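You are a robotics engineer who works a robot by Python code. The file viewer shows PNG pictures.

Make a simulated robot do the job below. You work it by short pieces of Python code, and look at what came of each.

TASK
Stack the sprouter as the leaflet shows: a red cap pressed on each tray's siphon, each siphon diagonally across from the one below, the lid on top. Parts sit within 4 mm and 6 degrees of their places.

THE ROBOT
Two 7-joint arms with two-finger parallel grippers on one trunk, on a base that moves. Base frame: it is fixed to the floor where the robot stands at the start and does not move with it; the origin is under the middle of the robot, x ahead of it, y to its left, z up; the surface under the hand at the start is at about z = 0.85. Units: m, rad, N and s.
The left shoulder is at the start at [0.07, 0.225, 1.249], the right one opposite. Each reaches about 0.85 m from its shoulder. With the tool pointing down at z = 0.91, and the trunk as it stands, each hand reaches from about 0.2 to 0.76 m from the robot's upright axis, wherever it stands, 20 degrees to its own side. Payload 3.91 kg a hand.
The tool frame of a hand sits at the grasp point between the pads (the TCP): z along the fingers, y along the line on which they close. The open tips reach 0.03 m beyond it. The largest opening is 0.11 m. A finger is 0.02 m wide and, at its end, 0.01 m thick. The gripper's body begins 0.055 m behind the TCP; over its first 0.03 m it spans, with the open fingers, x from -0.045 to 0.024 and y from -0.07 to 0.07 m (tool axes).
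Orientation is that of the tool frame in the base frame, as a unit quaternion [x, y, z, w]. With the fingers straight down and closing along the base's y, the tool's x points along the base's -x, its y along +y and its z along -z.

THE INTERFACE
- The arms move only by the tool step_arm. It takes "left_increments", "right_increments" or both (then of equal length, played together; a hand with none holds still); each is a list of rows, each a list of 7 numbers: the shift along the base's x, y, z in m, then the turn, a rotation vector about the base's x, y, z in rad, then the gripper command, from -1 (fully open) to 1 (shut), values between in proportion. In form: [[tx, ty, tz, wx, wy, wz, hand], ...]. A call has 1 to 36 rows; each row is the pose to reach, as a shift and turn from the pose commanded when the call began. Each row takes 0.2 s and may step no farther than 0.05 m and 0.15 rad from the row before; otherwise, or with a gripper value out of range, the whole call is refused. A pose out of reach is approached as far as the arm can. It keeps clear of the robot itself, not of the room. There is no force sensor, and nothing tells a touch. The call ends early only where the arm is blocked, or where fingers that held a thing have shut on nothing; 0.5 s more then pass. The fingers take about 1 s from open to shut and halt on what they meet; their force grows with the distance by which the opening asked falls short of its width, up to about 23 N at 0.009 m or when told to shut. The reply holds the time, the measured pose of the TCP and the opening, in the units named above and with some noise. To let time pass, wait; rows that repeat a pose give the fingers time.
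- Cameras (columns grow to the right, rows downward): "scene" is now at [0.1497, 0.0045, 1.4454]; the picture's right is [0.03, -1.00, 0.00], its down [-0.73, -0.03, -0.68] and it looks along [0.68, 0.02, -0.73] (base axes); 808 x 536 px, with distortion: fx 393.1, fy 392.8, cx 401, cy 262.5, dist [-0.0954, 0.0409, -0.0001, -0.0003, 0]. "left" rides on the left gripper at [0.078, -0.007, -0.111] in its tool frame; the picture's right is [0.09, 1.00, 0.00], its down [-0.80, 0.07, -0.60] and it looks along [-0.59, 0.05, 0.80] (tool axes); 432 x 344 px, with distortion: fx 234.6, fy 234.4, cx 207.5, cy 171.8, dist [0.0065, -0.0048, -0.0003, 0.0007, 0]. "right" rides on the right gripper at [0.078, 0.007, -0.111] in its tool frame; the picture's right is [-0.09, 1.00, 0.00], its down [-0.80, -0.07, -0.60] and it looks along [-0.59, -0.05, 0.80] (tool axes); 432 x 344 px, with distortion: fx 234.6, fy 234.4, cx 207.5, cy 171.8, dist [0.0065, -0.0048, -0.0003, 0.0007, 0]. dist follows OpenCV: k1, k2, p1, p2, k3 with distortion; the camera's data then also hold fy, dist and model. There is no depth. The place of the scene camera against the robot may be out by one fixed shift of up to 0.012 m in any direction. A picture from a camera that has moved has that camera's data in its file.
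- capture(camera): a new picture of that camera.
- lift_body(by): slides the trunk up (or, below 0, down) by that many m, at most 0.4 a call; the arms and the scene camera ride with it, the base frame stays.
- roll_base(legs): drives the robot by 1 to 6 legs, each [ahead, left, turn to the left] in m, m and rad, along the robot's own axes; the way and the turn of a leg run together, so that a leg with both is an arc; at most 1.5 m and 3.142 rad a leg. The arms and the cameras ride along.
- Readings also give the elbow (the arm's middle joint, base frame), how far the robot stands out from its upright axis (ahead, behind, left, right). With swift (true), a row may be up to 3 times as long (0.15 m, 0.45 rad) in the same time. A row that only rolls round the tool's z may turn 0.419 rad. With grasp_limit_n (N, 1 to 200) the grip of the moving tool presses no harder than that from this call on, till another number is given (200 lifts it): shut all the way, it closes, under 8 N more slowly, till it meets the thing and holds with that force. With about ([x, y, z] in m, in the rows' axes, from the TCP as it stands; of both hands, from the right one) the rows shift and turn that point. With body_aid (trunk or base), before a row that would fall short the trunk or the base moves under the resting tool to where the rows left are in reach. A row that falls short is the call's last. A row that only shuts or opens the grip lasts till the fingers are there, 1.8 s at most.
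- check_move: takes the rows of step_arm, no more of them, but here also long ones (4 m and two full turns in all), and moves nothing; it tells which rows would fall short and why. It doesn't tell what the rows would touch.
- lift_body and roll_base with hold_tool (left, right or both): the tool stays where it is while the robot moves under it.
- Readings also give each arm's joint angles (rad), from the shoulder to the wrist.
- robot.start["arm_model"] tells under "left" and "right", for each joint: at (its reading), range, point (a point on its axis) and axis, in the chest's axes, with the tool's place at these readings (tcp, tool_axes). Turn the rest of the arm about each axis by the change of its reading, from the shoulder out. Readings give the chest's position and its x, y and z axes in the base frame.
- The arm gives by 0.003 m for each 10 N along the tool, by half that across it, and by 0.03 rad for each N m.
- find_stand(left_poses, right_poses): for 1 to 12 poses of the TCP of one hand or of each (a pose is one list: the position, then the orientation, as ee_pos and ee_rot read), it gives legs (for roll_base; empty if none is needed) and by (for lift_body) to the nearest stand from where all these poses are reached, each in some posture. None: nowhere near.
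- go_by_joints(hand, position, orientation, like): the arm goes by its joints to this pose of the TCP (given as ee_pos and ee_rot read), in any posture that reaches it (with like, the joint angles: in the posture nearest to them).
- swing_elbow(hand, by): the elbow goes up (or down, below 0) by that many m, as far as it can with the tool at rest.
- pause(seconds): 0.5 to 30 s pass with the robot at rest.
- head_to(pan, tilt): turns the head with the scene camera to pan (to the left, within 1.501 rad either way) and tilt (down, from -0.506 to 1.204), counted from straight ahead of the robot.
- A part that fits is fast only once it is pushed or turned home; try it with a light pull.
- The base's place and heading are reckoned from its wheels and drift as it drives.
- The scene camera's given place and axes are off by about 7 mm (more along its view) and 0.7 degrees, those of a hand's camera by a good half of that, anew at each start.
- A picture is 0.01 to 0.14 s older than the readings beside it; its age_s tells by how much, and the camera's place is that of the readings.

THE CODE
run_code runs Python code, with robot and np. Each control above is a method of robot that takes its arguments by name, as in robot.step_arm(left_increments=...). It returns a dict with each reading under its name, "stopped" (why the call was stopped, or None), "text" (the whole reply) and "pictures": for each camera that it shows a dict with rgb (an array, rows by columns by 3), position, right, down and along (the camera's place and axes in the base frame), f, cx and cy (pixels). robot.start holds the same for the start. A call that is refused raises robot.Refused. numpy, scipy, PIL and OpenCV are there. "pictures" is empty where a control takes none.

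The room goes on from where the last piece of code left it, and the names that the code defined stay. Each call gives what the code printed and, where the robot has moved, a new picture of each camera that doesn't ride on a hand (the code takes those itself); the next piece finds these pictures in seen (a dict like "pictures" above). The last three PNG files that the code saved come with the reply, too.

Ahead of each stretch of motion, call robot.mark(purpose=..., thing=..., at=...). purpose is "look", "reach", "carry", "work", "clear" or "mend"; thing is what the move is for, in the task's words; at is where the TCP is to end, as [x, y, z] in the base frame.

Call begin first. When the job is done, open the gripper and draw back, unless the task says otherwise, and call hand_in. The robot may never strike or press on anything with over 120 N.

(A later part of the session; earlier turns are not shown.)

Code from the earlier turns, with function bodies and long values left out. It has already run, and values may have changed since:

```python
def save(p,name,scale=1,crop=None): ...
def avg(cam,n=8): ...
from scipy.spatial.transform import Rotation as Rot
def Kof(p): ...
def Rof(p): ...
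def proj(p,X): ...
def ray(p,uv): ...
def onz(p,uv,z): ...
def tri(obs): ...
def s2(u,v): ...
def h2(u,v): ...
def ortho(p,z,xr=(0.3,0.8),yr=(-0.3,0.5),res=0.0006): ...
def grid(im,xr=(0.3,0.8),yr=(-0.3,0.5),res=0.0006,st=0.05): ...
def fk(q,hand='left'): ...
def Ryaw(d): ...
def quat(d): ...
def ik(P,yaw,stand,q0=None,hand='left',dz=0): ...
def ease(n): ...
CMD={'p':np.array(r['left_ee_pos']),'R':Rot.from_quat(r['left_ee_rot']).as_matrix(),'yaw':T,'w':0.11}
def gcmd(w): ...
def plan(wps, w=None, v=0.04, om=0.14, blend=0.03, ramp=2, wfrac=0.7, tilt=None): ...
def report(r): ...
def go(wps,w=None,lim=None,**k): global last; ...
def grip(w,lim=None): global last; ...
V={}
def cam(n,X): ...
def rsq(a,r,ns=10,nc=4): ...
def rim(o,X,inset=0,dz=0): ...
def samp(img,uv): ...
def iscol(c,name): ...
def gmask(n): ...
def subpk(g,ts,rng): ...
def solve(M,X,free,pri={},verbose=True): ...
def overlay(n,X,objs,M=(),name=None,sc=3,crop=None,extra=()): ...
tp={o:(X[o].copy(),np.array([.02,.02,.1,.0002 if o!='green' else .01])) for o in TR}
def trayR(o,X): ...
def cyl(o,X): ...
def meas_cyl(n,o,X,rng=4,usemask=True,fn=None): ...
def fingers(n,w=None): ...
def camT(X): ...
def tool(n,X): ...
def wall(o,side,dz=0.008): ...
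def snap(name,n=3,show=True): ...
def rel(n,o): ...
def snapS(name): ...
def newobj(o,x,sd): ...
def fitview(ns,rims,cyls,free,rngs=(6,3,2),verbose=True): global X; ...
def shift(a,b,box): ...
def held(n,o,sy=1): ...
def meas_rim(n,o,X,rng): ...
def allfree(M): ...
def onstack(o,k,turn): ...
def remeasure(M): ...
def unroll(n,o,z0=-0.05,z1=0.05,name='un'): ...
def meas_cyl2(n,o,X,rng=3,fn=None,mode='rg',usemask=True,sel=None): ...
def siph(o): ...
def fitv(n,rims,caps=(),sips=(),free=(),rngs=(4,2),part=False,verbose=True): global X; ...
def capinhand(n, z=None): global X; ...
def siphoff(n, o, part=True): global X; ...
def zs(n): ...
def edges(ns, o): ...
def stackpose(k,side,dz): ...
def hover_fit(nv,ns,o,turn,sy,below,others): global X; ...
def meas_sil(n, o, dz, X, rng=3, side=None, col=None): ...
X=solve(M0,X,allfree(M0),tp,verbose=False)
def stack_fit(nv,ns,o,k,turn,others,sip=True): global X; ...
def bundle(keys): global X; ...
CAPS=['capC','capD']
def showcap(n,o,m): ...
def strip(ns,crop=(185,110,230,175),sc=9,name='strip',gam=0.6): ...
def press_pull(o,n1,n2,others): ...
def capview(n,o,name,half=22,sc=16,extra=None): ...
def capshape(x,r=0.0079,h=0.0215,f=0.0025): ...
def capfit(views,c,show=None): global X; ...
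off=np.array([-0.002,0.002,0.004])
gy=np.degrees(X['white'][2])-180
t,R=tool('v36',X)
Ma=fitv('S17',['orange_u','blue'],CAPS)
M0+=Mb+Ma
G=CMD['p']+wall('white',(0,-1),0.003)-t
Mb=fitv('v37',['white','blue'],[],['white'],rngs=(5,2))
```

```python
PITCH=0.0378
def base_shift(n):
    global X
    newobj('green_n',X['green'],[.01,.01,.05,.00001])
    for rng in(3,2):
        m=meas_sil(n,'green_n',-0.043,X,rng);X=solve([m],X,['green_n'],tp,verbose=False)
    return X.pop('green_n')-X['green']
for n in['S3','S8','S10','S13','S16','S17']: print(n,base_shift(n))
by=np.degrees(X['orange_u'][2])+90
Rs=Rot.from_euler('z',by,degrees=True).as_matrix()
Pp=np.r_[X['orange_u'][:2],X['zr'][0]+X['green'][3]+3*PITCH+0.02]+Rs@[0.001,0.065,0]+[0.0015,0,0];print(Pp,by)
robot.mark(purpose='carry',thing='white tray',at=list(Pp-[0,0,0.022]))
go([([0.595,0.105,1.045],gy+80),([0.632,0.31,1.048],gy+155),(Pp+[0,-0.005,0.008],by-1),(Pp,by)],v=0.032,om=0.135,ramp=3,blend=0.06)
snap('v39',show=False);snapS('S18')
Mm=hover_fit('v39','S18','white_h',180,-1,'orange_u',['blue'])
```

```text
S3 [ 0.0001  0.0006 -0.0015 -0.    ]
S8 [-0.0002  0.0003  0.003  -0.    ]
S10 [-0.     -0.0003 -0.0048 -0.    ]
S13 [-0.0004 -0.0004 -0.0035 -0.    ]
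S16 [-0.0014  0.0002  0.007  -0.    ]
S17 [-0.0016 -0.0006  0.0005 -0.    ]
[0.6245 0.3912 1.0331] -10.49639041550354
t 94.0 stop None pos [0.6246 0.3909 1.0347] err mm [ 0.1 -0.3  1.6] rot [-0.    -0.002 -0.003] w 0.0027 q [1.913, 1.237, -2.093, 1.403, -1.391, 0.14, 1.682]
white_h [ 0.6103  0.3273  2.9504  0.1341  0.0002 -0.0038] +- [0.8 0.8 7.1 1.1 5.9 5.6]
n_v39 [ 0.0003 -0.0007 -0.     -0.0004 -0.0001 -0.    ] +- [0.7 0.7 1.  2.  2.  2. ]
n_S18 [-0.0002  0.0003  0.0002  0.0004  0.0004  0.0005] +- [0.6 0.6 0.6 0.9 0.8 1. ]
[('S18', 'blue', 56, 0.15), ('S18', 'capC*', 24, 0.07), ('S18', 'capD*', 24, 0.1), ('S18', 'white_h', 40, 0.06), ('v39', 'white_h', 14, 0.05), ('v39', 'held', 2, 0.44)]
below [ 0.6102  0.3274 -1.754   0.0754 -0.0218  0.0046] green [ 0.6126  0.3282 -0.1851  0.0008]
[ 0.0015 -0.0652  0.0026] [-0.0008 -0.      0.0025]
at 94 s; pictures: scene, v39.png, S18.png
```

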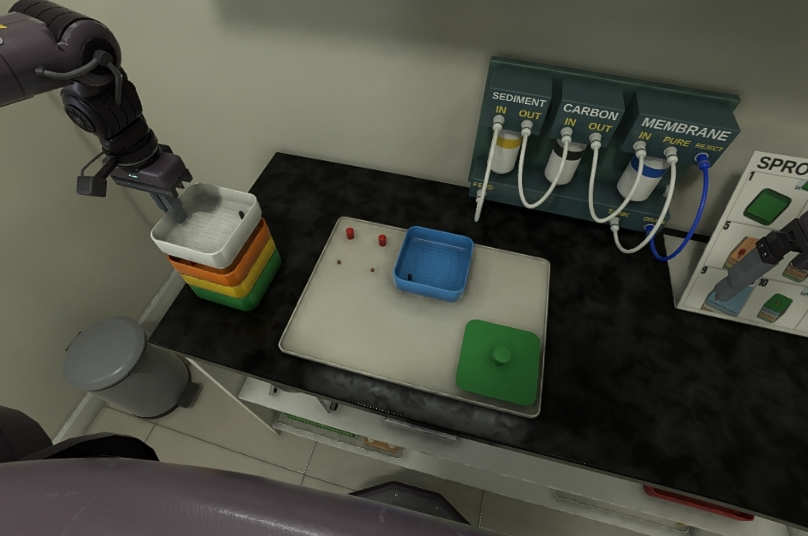

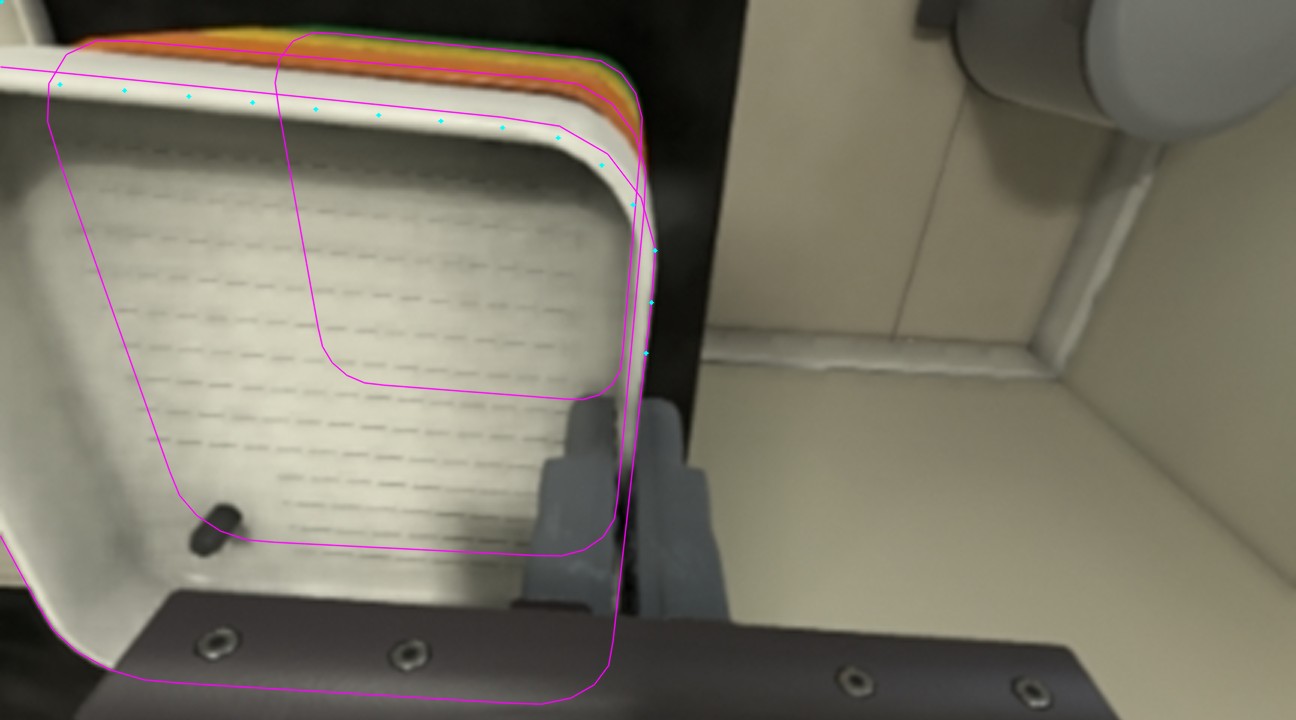

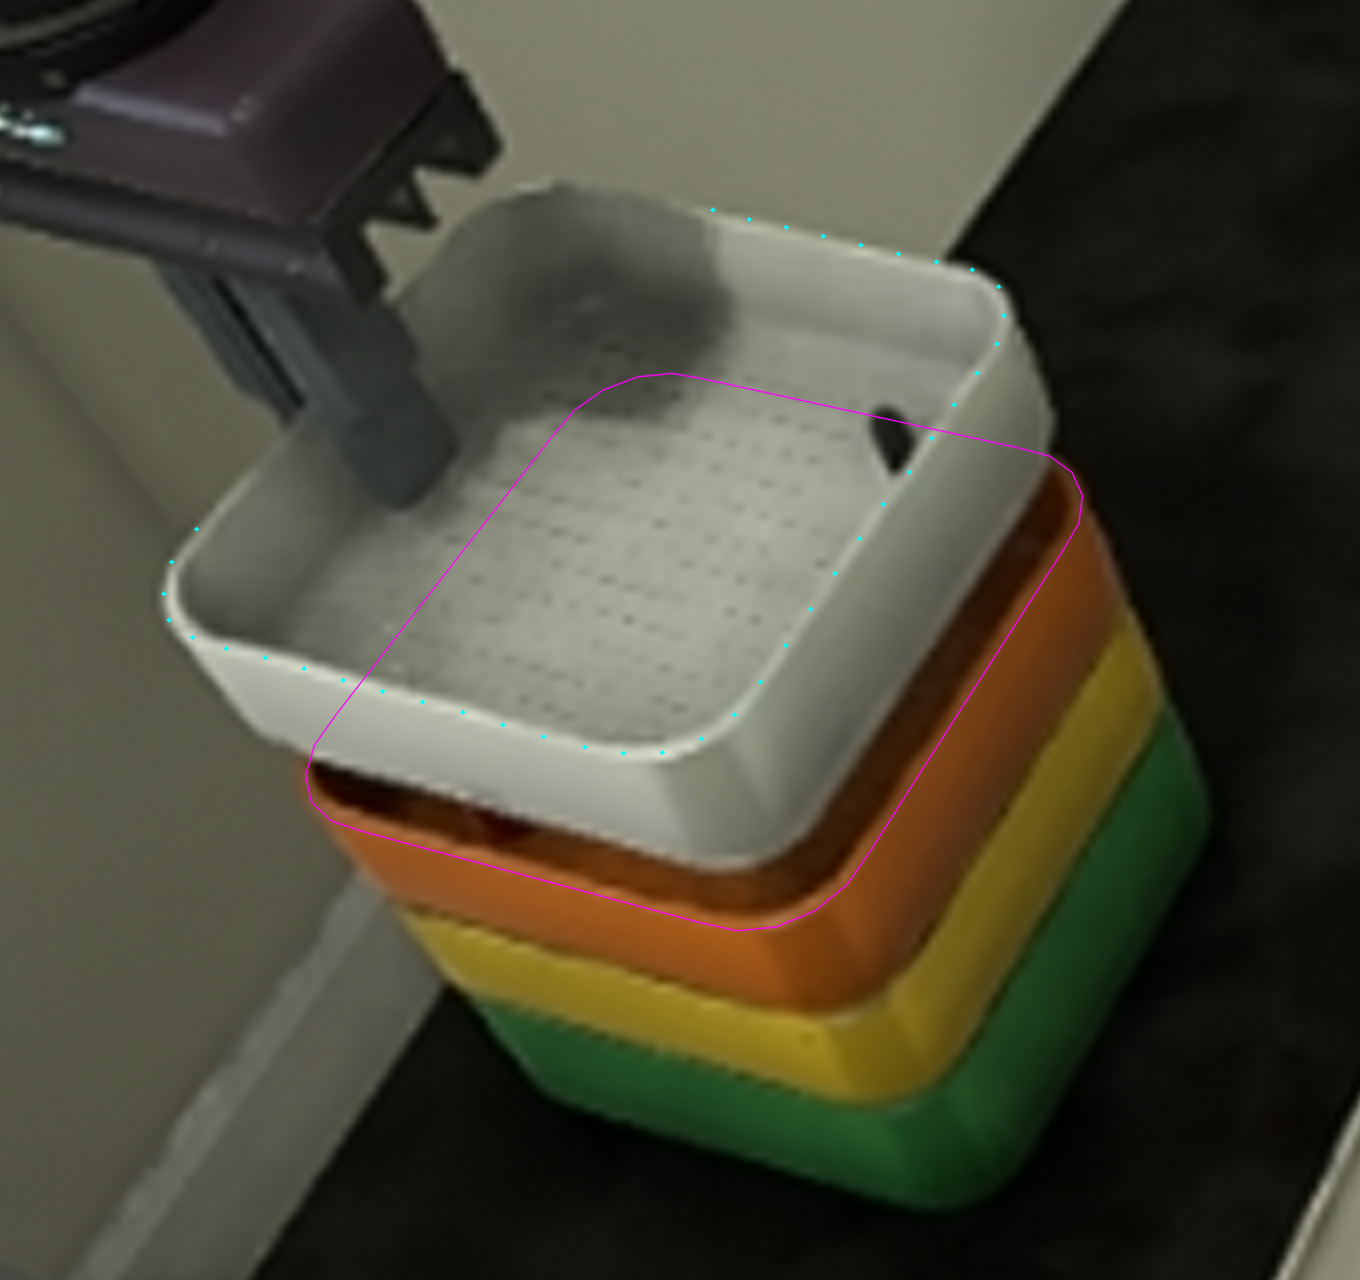

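```python
Pq=CMD['p']+[0.0,0.0003,-0.022]
robot.mark(purpose='carry',thing='white tray',at=list(Pq))
go([(Pq+[0,0,0.012],by+0.3),(Pq,by+0.3)],v=0.006,ramp=1,blend=0.003)
snap('v40',show=False);snapS('S19');print(zs('v39'),zs('v40'))
newobj('green_2',X['green']+[-0.0015,-0.0002,0.002,0],[.001,.001,.005,.0001])
Mm=hover_fit('v40','S19','white_t',180,-1,'orange_u',['blue'])
overlay('v40',X,[],sc=6,crop=(0,0,237,100));overlay('S19',X,[],sc=8,crop=(130,160,300,320));unroll('S19','green_2',z1=0.13)
```

```text
t 95.3 stop None pos [0.6241 0.3914 1.0153] err mm [-0.4 -0.1  4.2] rot [0.    0.004 0.002] w 0.0027 q [1.861, 1.227, -2.096, 1.388, -1.34, 0.14, 1.693]
cmd z 1.0331 read 1.0347 cam 1.0357 cmd z 1.0111 read 1.0153 cam 1.0150
white_t [ 0.6105  0.3278  2.9592  0.1148 -0.0001 -0.003 ] +- [0.8 0.8 7.1 1.1 6.1 5.8]
n_v40 [ 0.0004 -0.0007  0.     -0.0004 -0.0002 -0.0001] +- [0.7 0.7 1.  2.  2.  2. ]
n_S19 [-0.      0.0004  0.0001  0.0004  0.0003  0.0005] +- [0.6 0.6 0.6 0.9 0.8 1. ]
[('S19', 'blue', 56, 0.14), ('S19', 'capC*', 24, 0.09), ('S19', 'capD*', 24, 0.12), ('S19', 'white_t', 40, 0.08), ('v40', 'white_t', 14, 0.06), ('v40', 'held', 2, 0.64)]
below [ 0.6102  0.3274 -1.754   0.0754 -0.0218  0.0046] green [ 0.6126  0.3282 -0.1851  0.0008]
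[ 0.0017 -0.0653  0.0012] [-0.001   0.0003  0.0037]
at 95 s; pictures: scene, v40.png, S19.png, un.png
```

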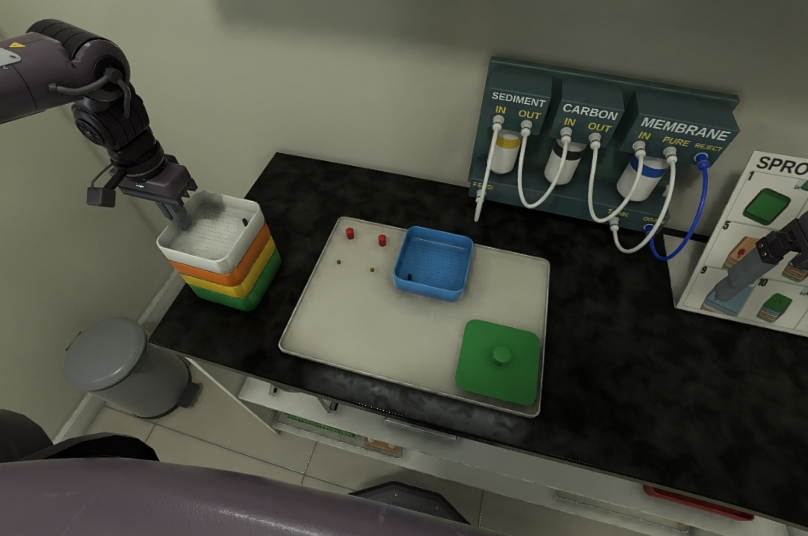

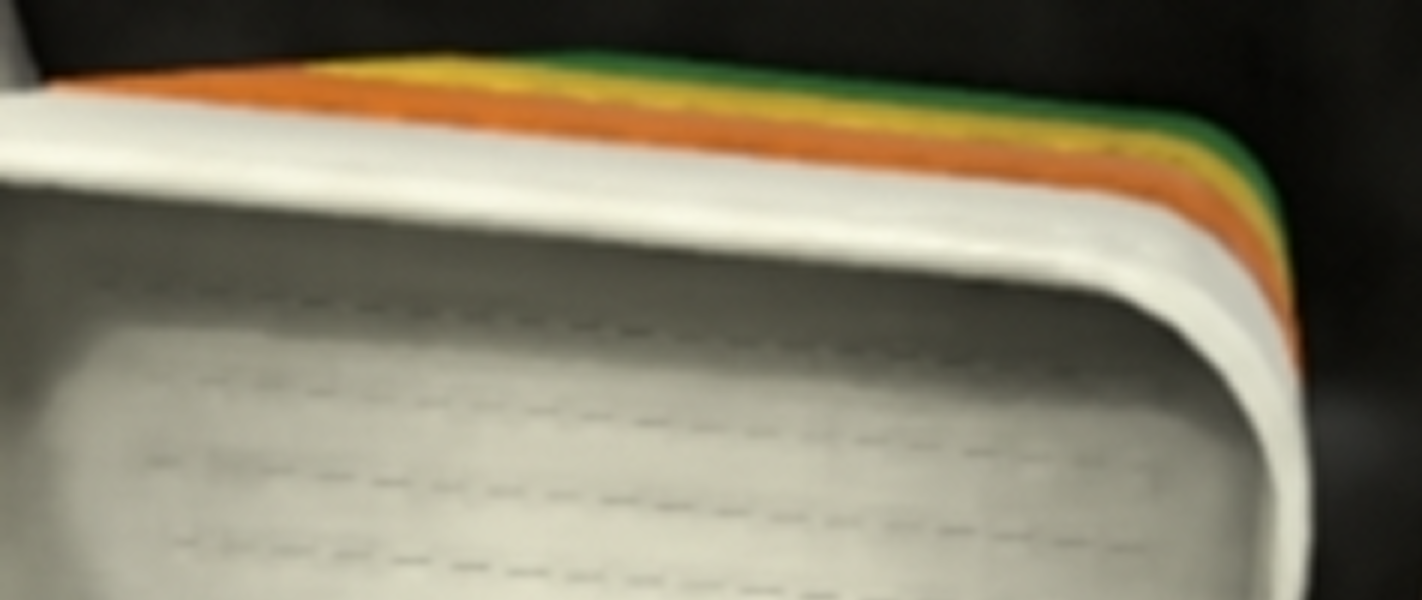

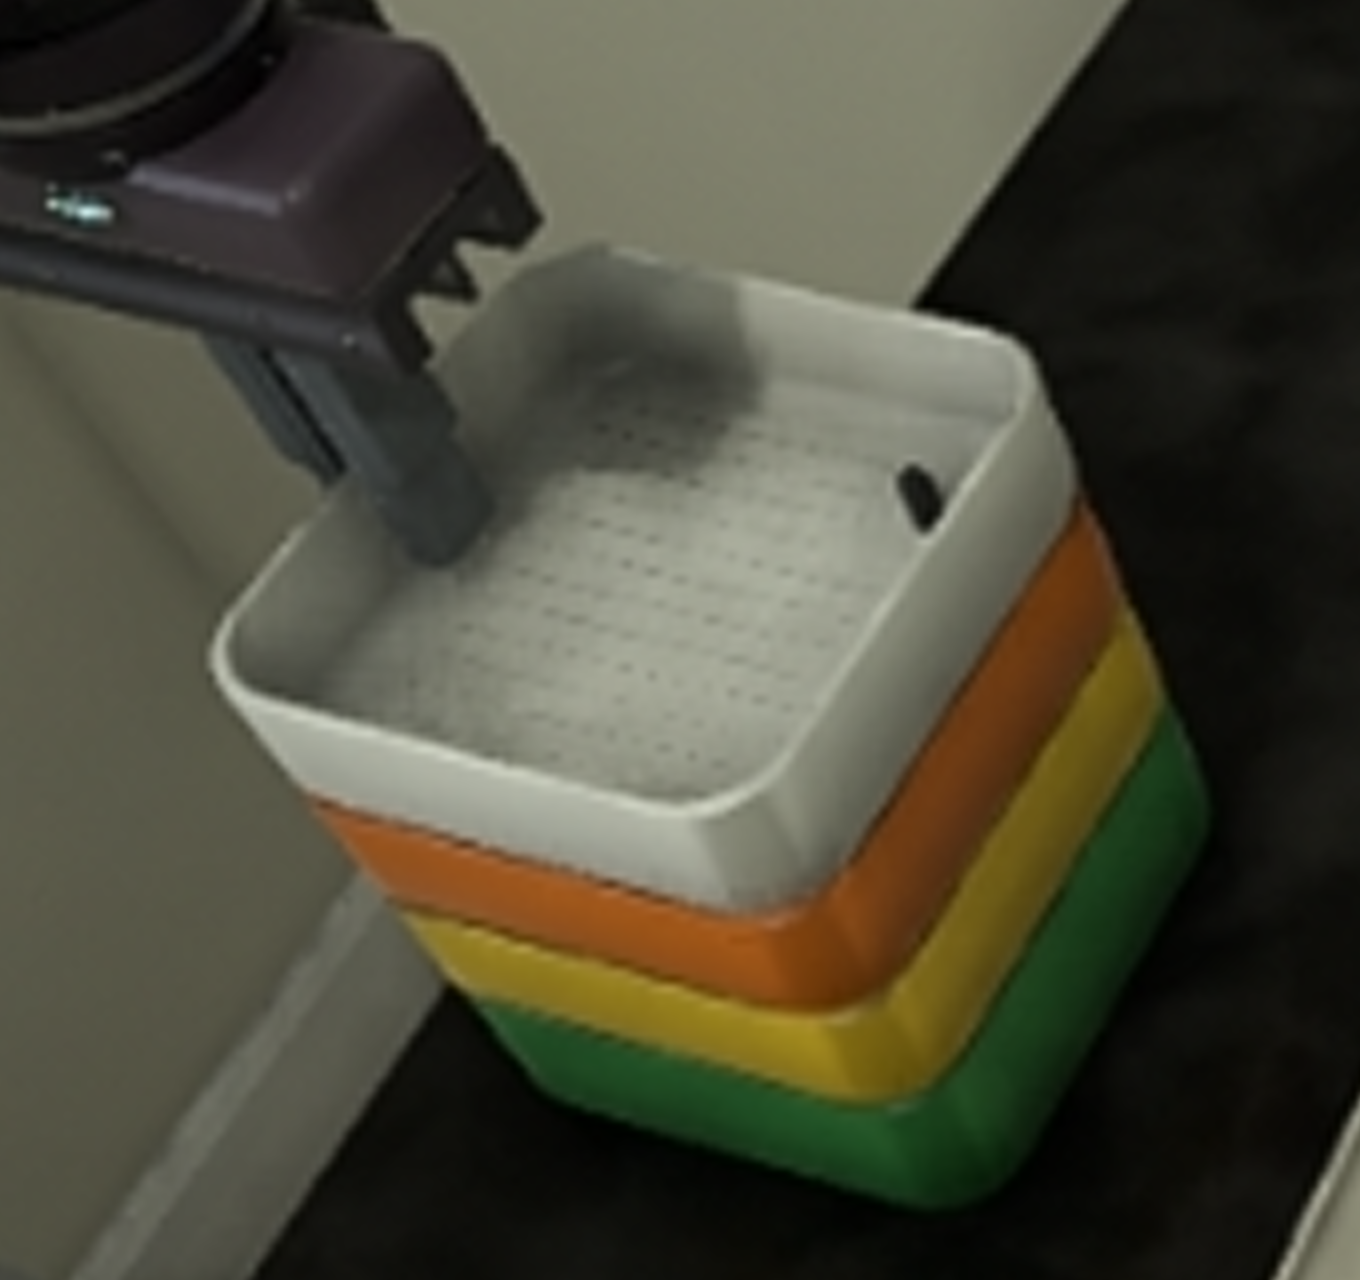

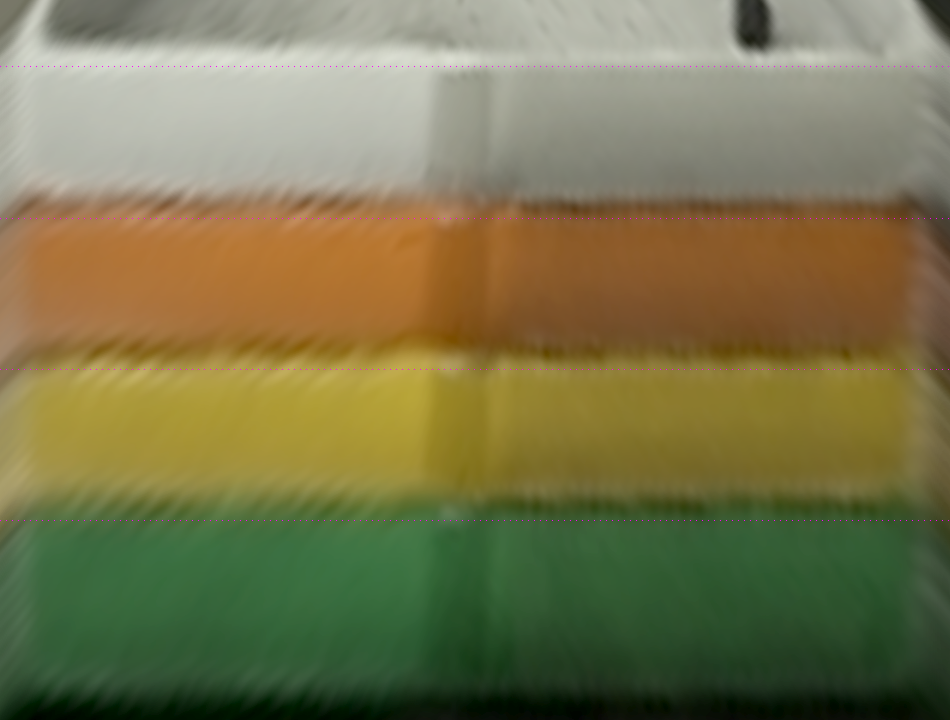

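```python
def onstack(o,k,turn):
    g=X['green_2'];newobj(o,[g[0],g[1],g[2]+np.radians(turn),g[3]+PITCH*k,0,0],[.005,.005,.03,.003,.004,.004])
U=np.array([0.625,0.32,Pq[2]+0.065])
robot.mark(purpose='clear',thing='white tray',at=list(U))
grip(0.03)
go([(Pq+[0,0,0.058],by),(U,by)],v=0.03,blend=0.018)
snap('v41',show=False);snapS('S20')
Mm=stack_fit('v41','S20','white_s',3,180,['blue']);M0+=Mm
off=np.array([-0.003,0.0005,0.0037])
G=np.r_[X['capD'],X['capS'][1]+0.037]-off
robot.mark(purpose='reach',thing='red cap',at=list(G))
go([([0.675,0.17,1.07],by),(G+[0,0.004,0.075],by),(G+[0,0,0.02],by)],w=0.033,v=0.04,blend=0.04)
snap('v42',show=False)
Mb=fitv('v42',['blue'],CAPS,['blue'],rngs=(6,3,2))
M0+=Mb;bundle(['cL','zr','white_s','capS','sipS','n_v42'])
t,R=tool('v42',X);print(t-CMD['p'],R.T@(np.r_[X['capD'],X['capS'][1]]-t))
overlay('v41',X,['white_s'],Mm);overlay('v42',X,[],Mb)
```

```text
t 96.4 stop None pos [0.6245 0.3915 1.0114] err mm [-0.   0.   0.3] rot [0.    0.004 0.002] w 0.0297 q [1.857, 1.229, -2.096, 1.391, -1.335, 0.14, 1.695]
t 98.3 stop None pos [0.624  0.3191 1.0773] err mm [-1.  -0.9  1.2] rot [-0.002  0.002 -0.001] w 0.0297 q [2.086, 1.141, -2.187, 1.566, -1.428, 0.208, 1.908]
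white_s [ 0.6105  0.3277  2.9623  0.1147 -0.0006 -0.0014] +- [0.5 0.4 3.3 0.5 3.5 3. ]
n_v41 [-0.0001 -0.0001  0.0009 -0.0001  0.0004 -0.0014] +- [0.6 0.6 0.5 1.4 1.7 1.5]
n_S20 [-0.0001  0.0003  0.0001  0.0001  0.0003  0.0006] +- [0.6 0.6 0.6 0.9 0.8 1. ]
[('S20', 'blue', 56, 0.16), ('S20', 'capC*', 24, 0.08), ('S20', 'capD*', 24, 0.07), ('v41', 'white_s', 29, 0.09), ('S20', 'white_s', 37, 0.09), ('v41', 'blue', 9, 0.08), ('S20', 'white_s*', 24, 0.14)]
t 101.1 stop None pos [0.7221 0.0556 0.913 ] err mm [-0.4 -2.   1.3] rot [ 0.002 -0.    -0.001] w 0.0322 q [1.527, 0.257, -2.122, 0.881, -1.089, 0.305, 2.246]
n_v42 [-0.0013  0.0002  0.0005  0.0001  0.0006  0.0011] +- [0.4 0.3 0.4 1.5 1.9 1.5]
[('v42', 'blue', 18, 0.13), ('v42', 'capC*', 24, 0.23), ('v42', 'capD*', 24, 0.14)]
cL [ 0.0014 -0.0005 -0.0072  0.006  -0.0057  0.0017]
zr [0.8988]
white_s [ 0.6106  0.3277  2.9625  0.1147 -0.0006 -0.0012]
capS [0.0074 0.8583 0.0198]
sipS [ 0.0379  0.0036 -0.0335 -0.0208]
n_v42 [-0.0012  0.0002  0.0004  0.0003  0.0006  0.0009]
[-0.0032 -0.0004  0.0031] [-0.0001  0.0008  0.0566]
at 101 s; pictures: scene, un.png, v41.png, v42.png
```

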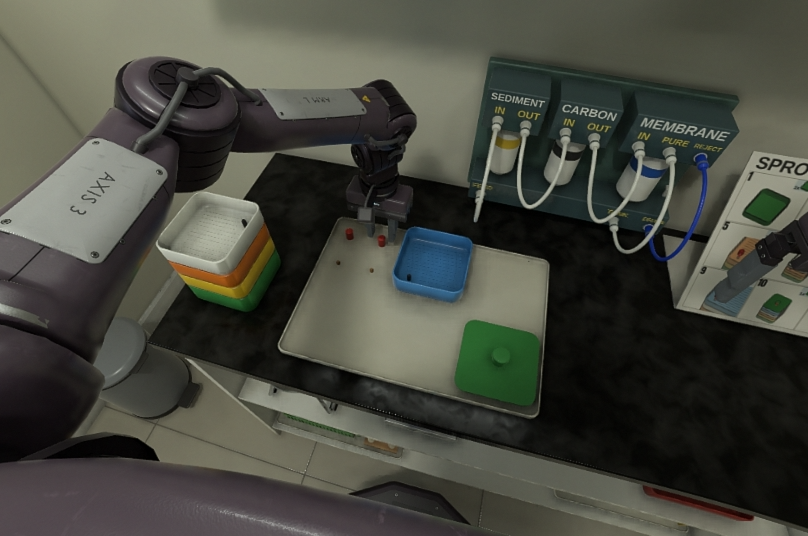

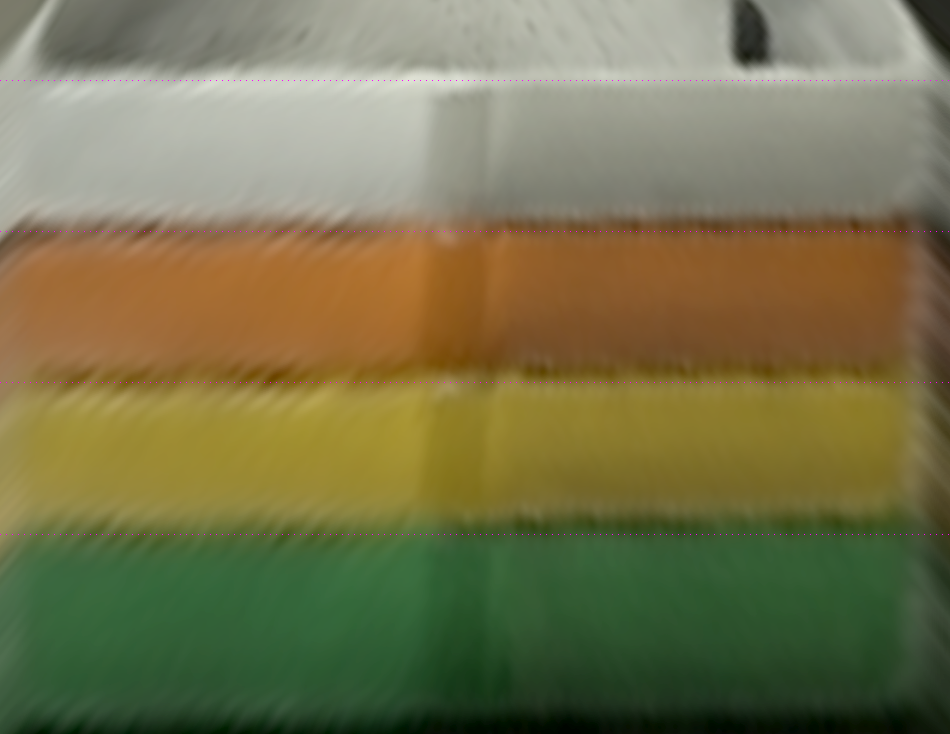

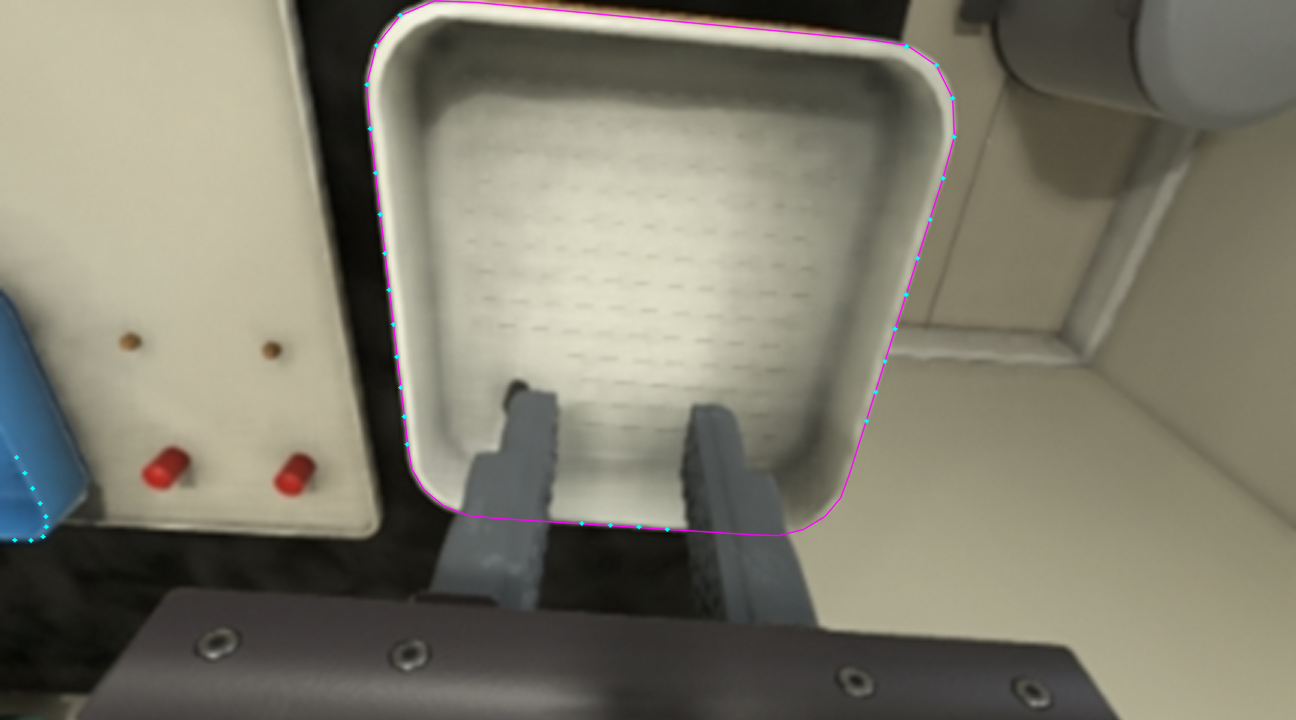

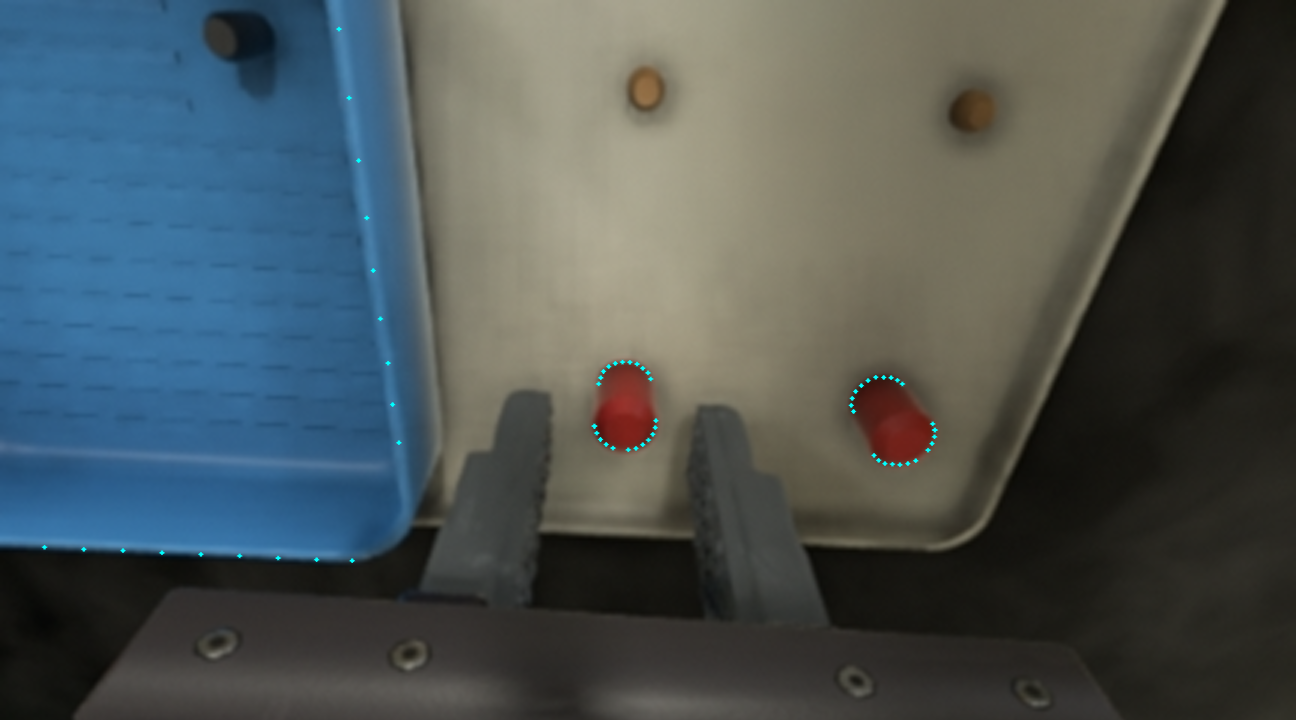

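```python
G=CMD['p']+np.r_[X['capD'],X['capS'][1]]-(t+R@[0,0,0.0365]);print(G-CMD['p'])
go([(G+[0,0,0.012],by),(G,by)],v=0.012,ramp=1)
grip(0,lim=200)
snap('v43',show=False)
offS=tool('v41',X)[0]-V['v41']['cmd']['p']
H=siph('white_s')+[0,0,0.0365+0.017]-offS;print(H,offS)
robot.mark(purpose='carry',thing='red cap',at=list(H-[0,0,0.029]))
zt=H[2]+0.025
go([(G+[0,0,0.075],by),([0.675,0.17,zt],by),([H[0],H[1],zt],by),(H,by)],v=0.03,blend=0.03,ramp=3)
snap('v44')
CAPS=['capC']
M15=fitv('v43',['blue'],CAPS)
M16=fitv('v44',['white_s'],CAPS,['white_s'],part=True)
M0+=M15+M16;bundle(['white_s','n_v44','sipS'])
IH=capinhand('v43');capinhand('v44',IH[2])
e,m=siphoff('v44','white_s')
showcap('v44','white_s',m);strip(['v15','v16','v43','v44'])
```

```text
[ 0.0003  0.0008 -0.0201]
t 102.9 stop None pos [0.7224 0.0583 0.8929] err mm [-0.4 -0.1  1.3] rot [ 0.002 -0.002 -0.001] w 0.0322 q [1.482, 0.236, -2.131, 0.826, -1.061, 0.305, 2.229]
t 103.9 stop None pos [0.7227 0.0576 0.8938] err mm [-0.1 -0.8  2.2] rot [ 0.002 -0.    -0.001] w 0.015 q [1.48, 0.234, -2.131, 0.82, -1.063, 0.307, 2.227]
[0.6426 0.283  1.0438] [-0.0013  0.0006  0.0024]
t 108.1 stop None pos [0.6416 0.2817 1.0447] err mm [-1.  -1.3  0.9] rot [ 0.002 -0.    -0.001] w 0.015 q [1.969, 1.035, -2.166, 1.541, -1.326, 0.201, 2.005]
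n_v43 [-0.0008 -0.      0.0005  0.      0.0003  0.0007] +- [0.4 0.3 0.4 1.9 1.9 1.9]
[('v43', 'blue', 11, 0.14), ('v43', 'capC*', 24, 0.27)]
n_v44 [ 0.0003  0.0015 -0.0006  0.0004  0.0008 -0.0013] +- [0.4 0.2 0.2 1.3 1.6 1.3]
[('v44', 'white_s', 24, 0.1), ('v44', 'capC*', 24, 0.23), ('v44', 'white_s*', 13, 0.06)]
white_s [ 0.6104  0.3274  2.9631  0.1149 -0.0001 -0.001 ]
n_v44 [ 0.0001  0.0011 -0.0004  0.0007  0.0007 -0.0006]
sipS [ 0.0379  0.0036 -0.0335 -0.0208]
cap in hand [ 0.0007 -0.      0.0366] res [-0.1 -0.1 -0.4 -0.2  0.  -0.3 -0.3 -0.3  0.1  0.2 -0.2  0.1  0.   0.  -0.  -0.2 -0.3 -0.3 -0.2 -0.3 -0.1  0.   0.3  0.4]
cap in hand [ 0.0006 -0.0001  0.0366] res [-0.1 -0.1 -0.4 -0.3 -0.3 -0.6 -0.5 -0.5 -0.2 -0.2 -0.1  0.1  0.2 -0.1 -0.2 -0.4 -0.5 -0.7 -0.8 -0.7 -0.4 -0.1  0.1  0.4]
siphon resid [-0.      0.0001  0.    ] siphon top - cap bottom [ 0.0006  0.0004 -0.0173] tilt [ 0.003  -0.0028 -0.0005]
at 108 s; pictures: scene, v44.png, v44z.png, strip.png
```

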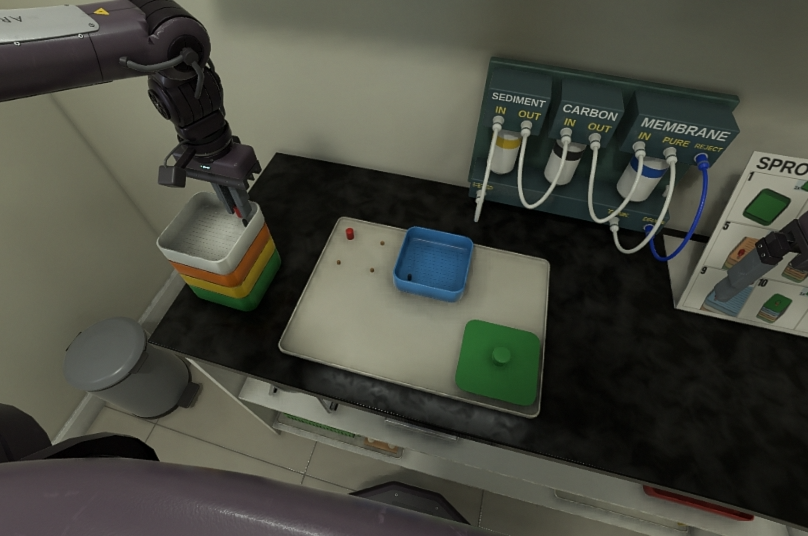

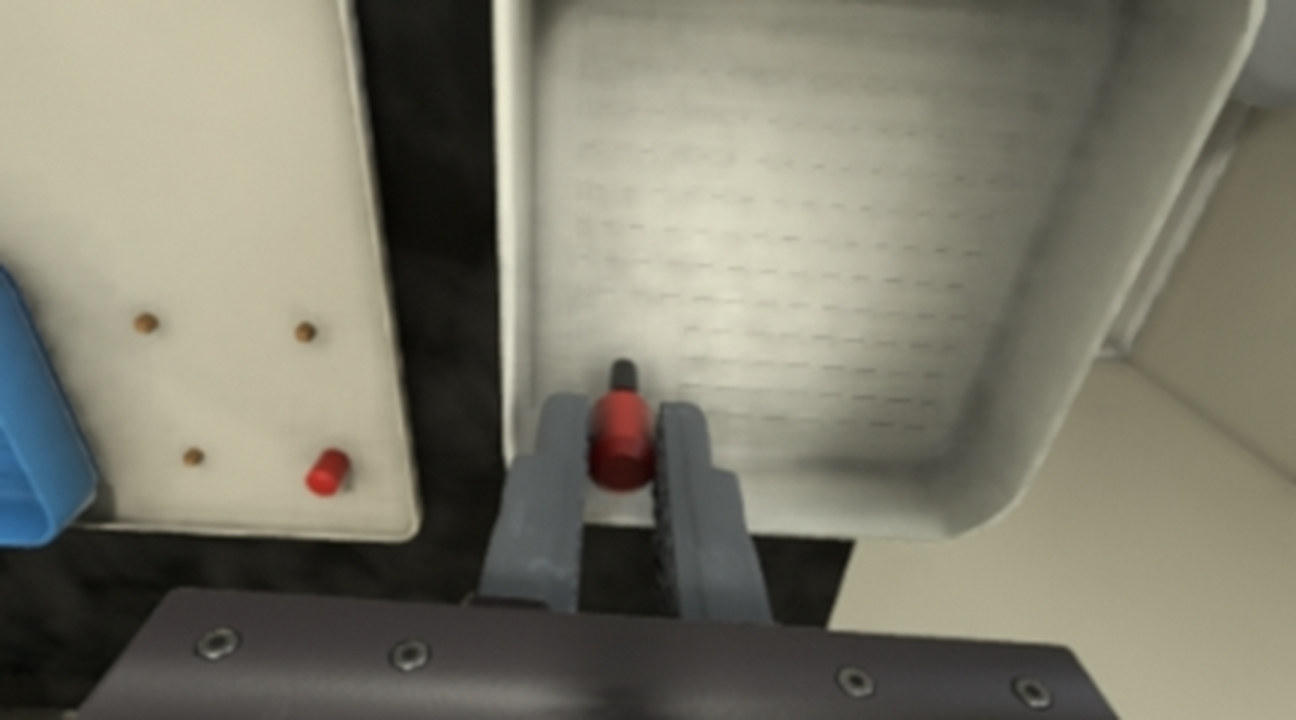

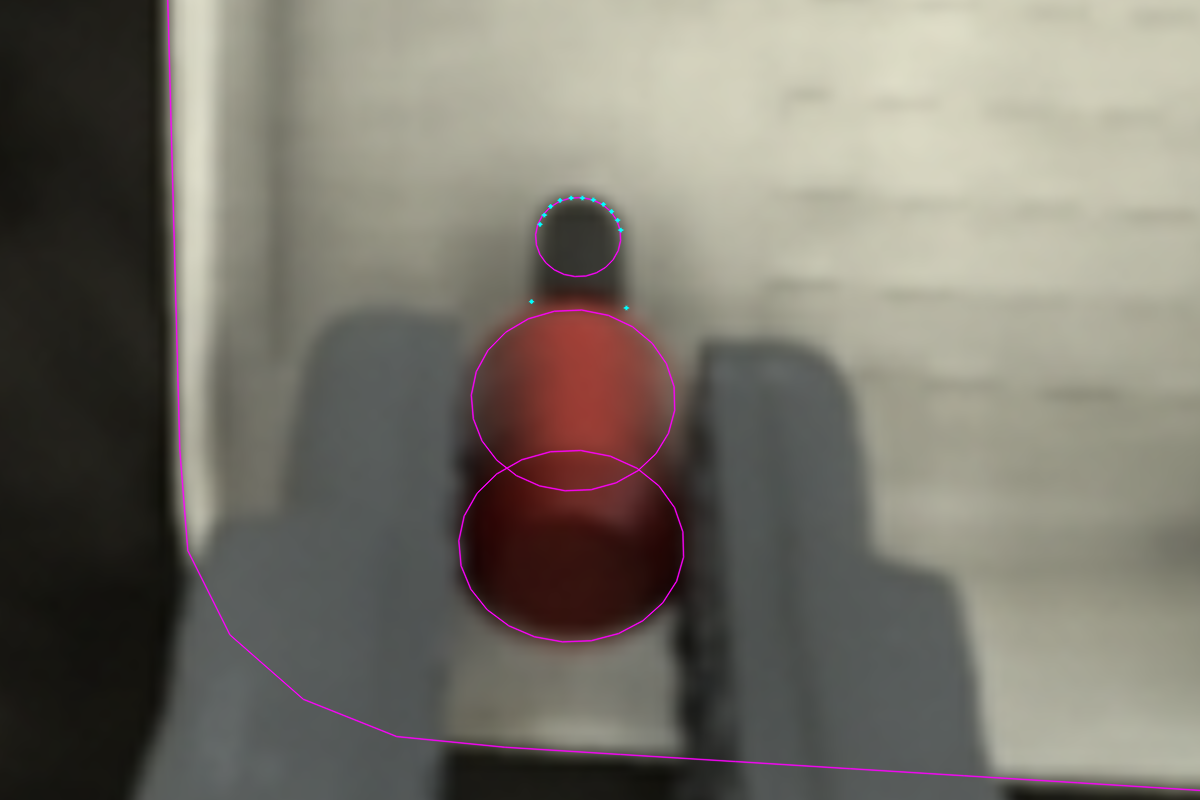

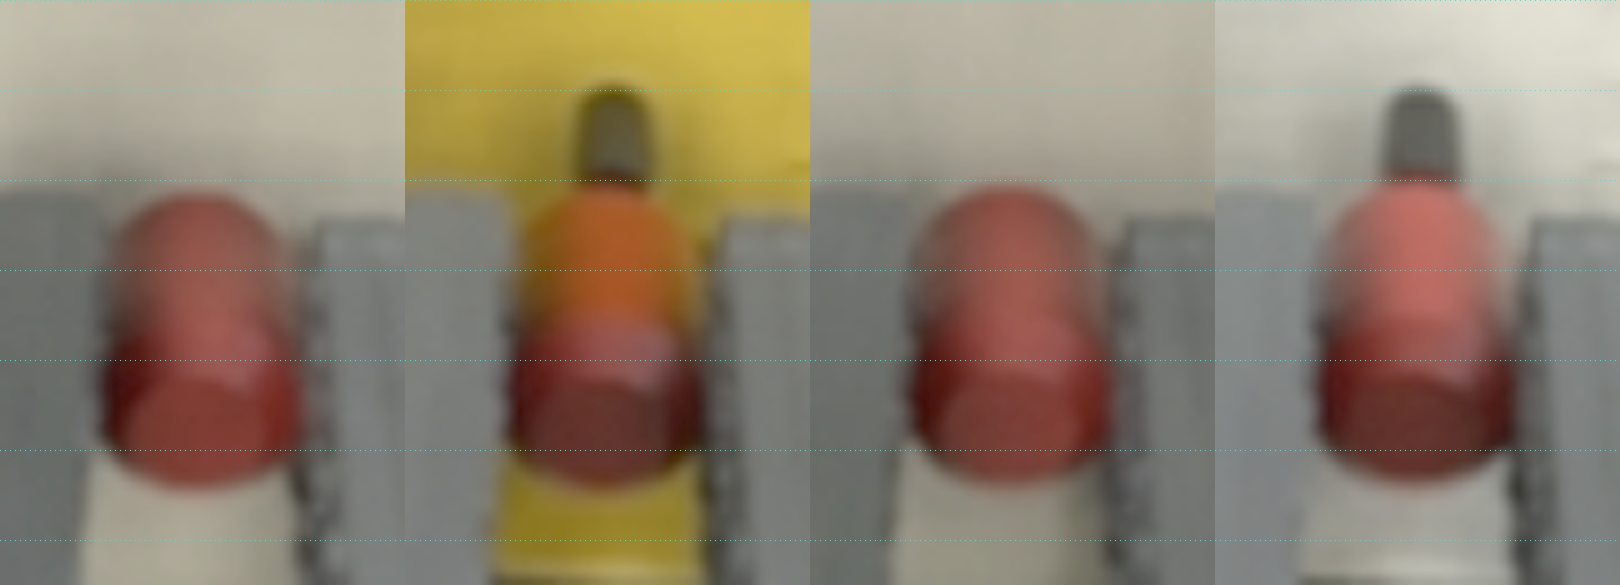

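```python
B=CMD['p']+e+[0,0,-0.0124]
robot.mark(purpose='work',thing='red cap onto the white tray\'s siphon',at=list(B))
go([(B+[0,0,0.019],by),(B+[0,0,0.003],by)],v=0.006,ramp=1,blend=0.004)
snap('v45',show=False)
fitv('v45',['white_s'],CAPS);t,R=tool('v45',X);d=t+R@IH-siph('white_s');print(d,zs('v44'),zs('v45'));c=capinhand('v45',IH[2])
if d[2]<-0.007 and np.abs(c-IH).max()<0.001:
    press_pull('white_s','v46','v47',[])
    strip(['v44','v45','v46']+(['v47'] if 'v47' in V else []))
    for n in['v46','v47']:
        if n in V: print(n,'loose cap at',meas_cyl2(n,'capC',X,4)['U'].mean(0))
```

```text
t 109.6 stop None pos [0.6442 0.2826 1.0191] err mm [ 1.  -0.8  1.9] rot [ 0.002 -0.    -0.001] w 0.015 q [1.904, 1.026, -2.168, 1.52, -1.265, 0.18, 2.004]
n_v45 [ 0.0009 -0.0002 -0.      0.0014  0.0015 -0.0032] +- [0.4 0.2 0.2 1.2 1.7 1.2]
[('v45', 'white_s', 17, 0.17), ('v45', 'capC*', 24, 0.23)]
[ 0.0014 -0.     -0.0098] cmd z 1.0438 read 1.0447 cam 1.0471 cmd z 1.0172 read 1.0191 cam 1.0197
cap in hand [ 0.0007 -0.0001  0.0366] res [-0.1 -0.  -0.3 -0.3 -0.5 -0.3 -0.2 -0.2  0.4  0.  -0.4  0.3  0.3 -0.3 -0.3 -0.2 -0.2 -0.2 -0.2 -0.3 -0.   0.2  0.1  0.9]
t 110.7 stop None pos [0.6436 0.2827 1.0155] err mm [ 0.4 -0.7  7.8] rot [ 0.003 -0.008 -0.001] w 0.0152 q [1.892, 1.021, -2.166, 1.51, -1.257, 0.178, 2.0]
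pressed [ 0.0012  0.0001 -0.0113] cmd z 1.0077 read 1.0155 cam 1.0169
t 111.7 stop None pos [0.6415 0.2841 1.0195] err mm [-1.7  0.7  0.8] rot [ 0.002 -0.004 -0.001] w 0.0154 q [1.902, 1.035, -2.159, 1.525, -1.272, 0.176, 2.002]
pulled, vs tray [ 0.0014 -0.     -0.0111] cmd z 1.0187 read 1.0195 cam 1.0195
v46 white_s [-0.1  0.   0.1  0.1 -0.  -0.1  1.1 -0.1 -0.2 -0.5  0.5  0.3 -0.   0.  -0.3 -0.2]
v47 white_s [ 0.3  0.1  0.3  0.2  0.  -0.  -0.4 -0.2 -0.2 -0.5  0.7  0.5  0.4  0.3  0.1  0.2]
v46 loose cap at [101.0366 167.0333]
v47 loose cap at [101.8584 166.6873]
at 112 s; pictures: scene, v46.png, v47.png, strip.png
```

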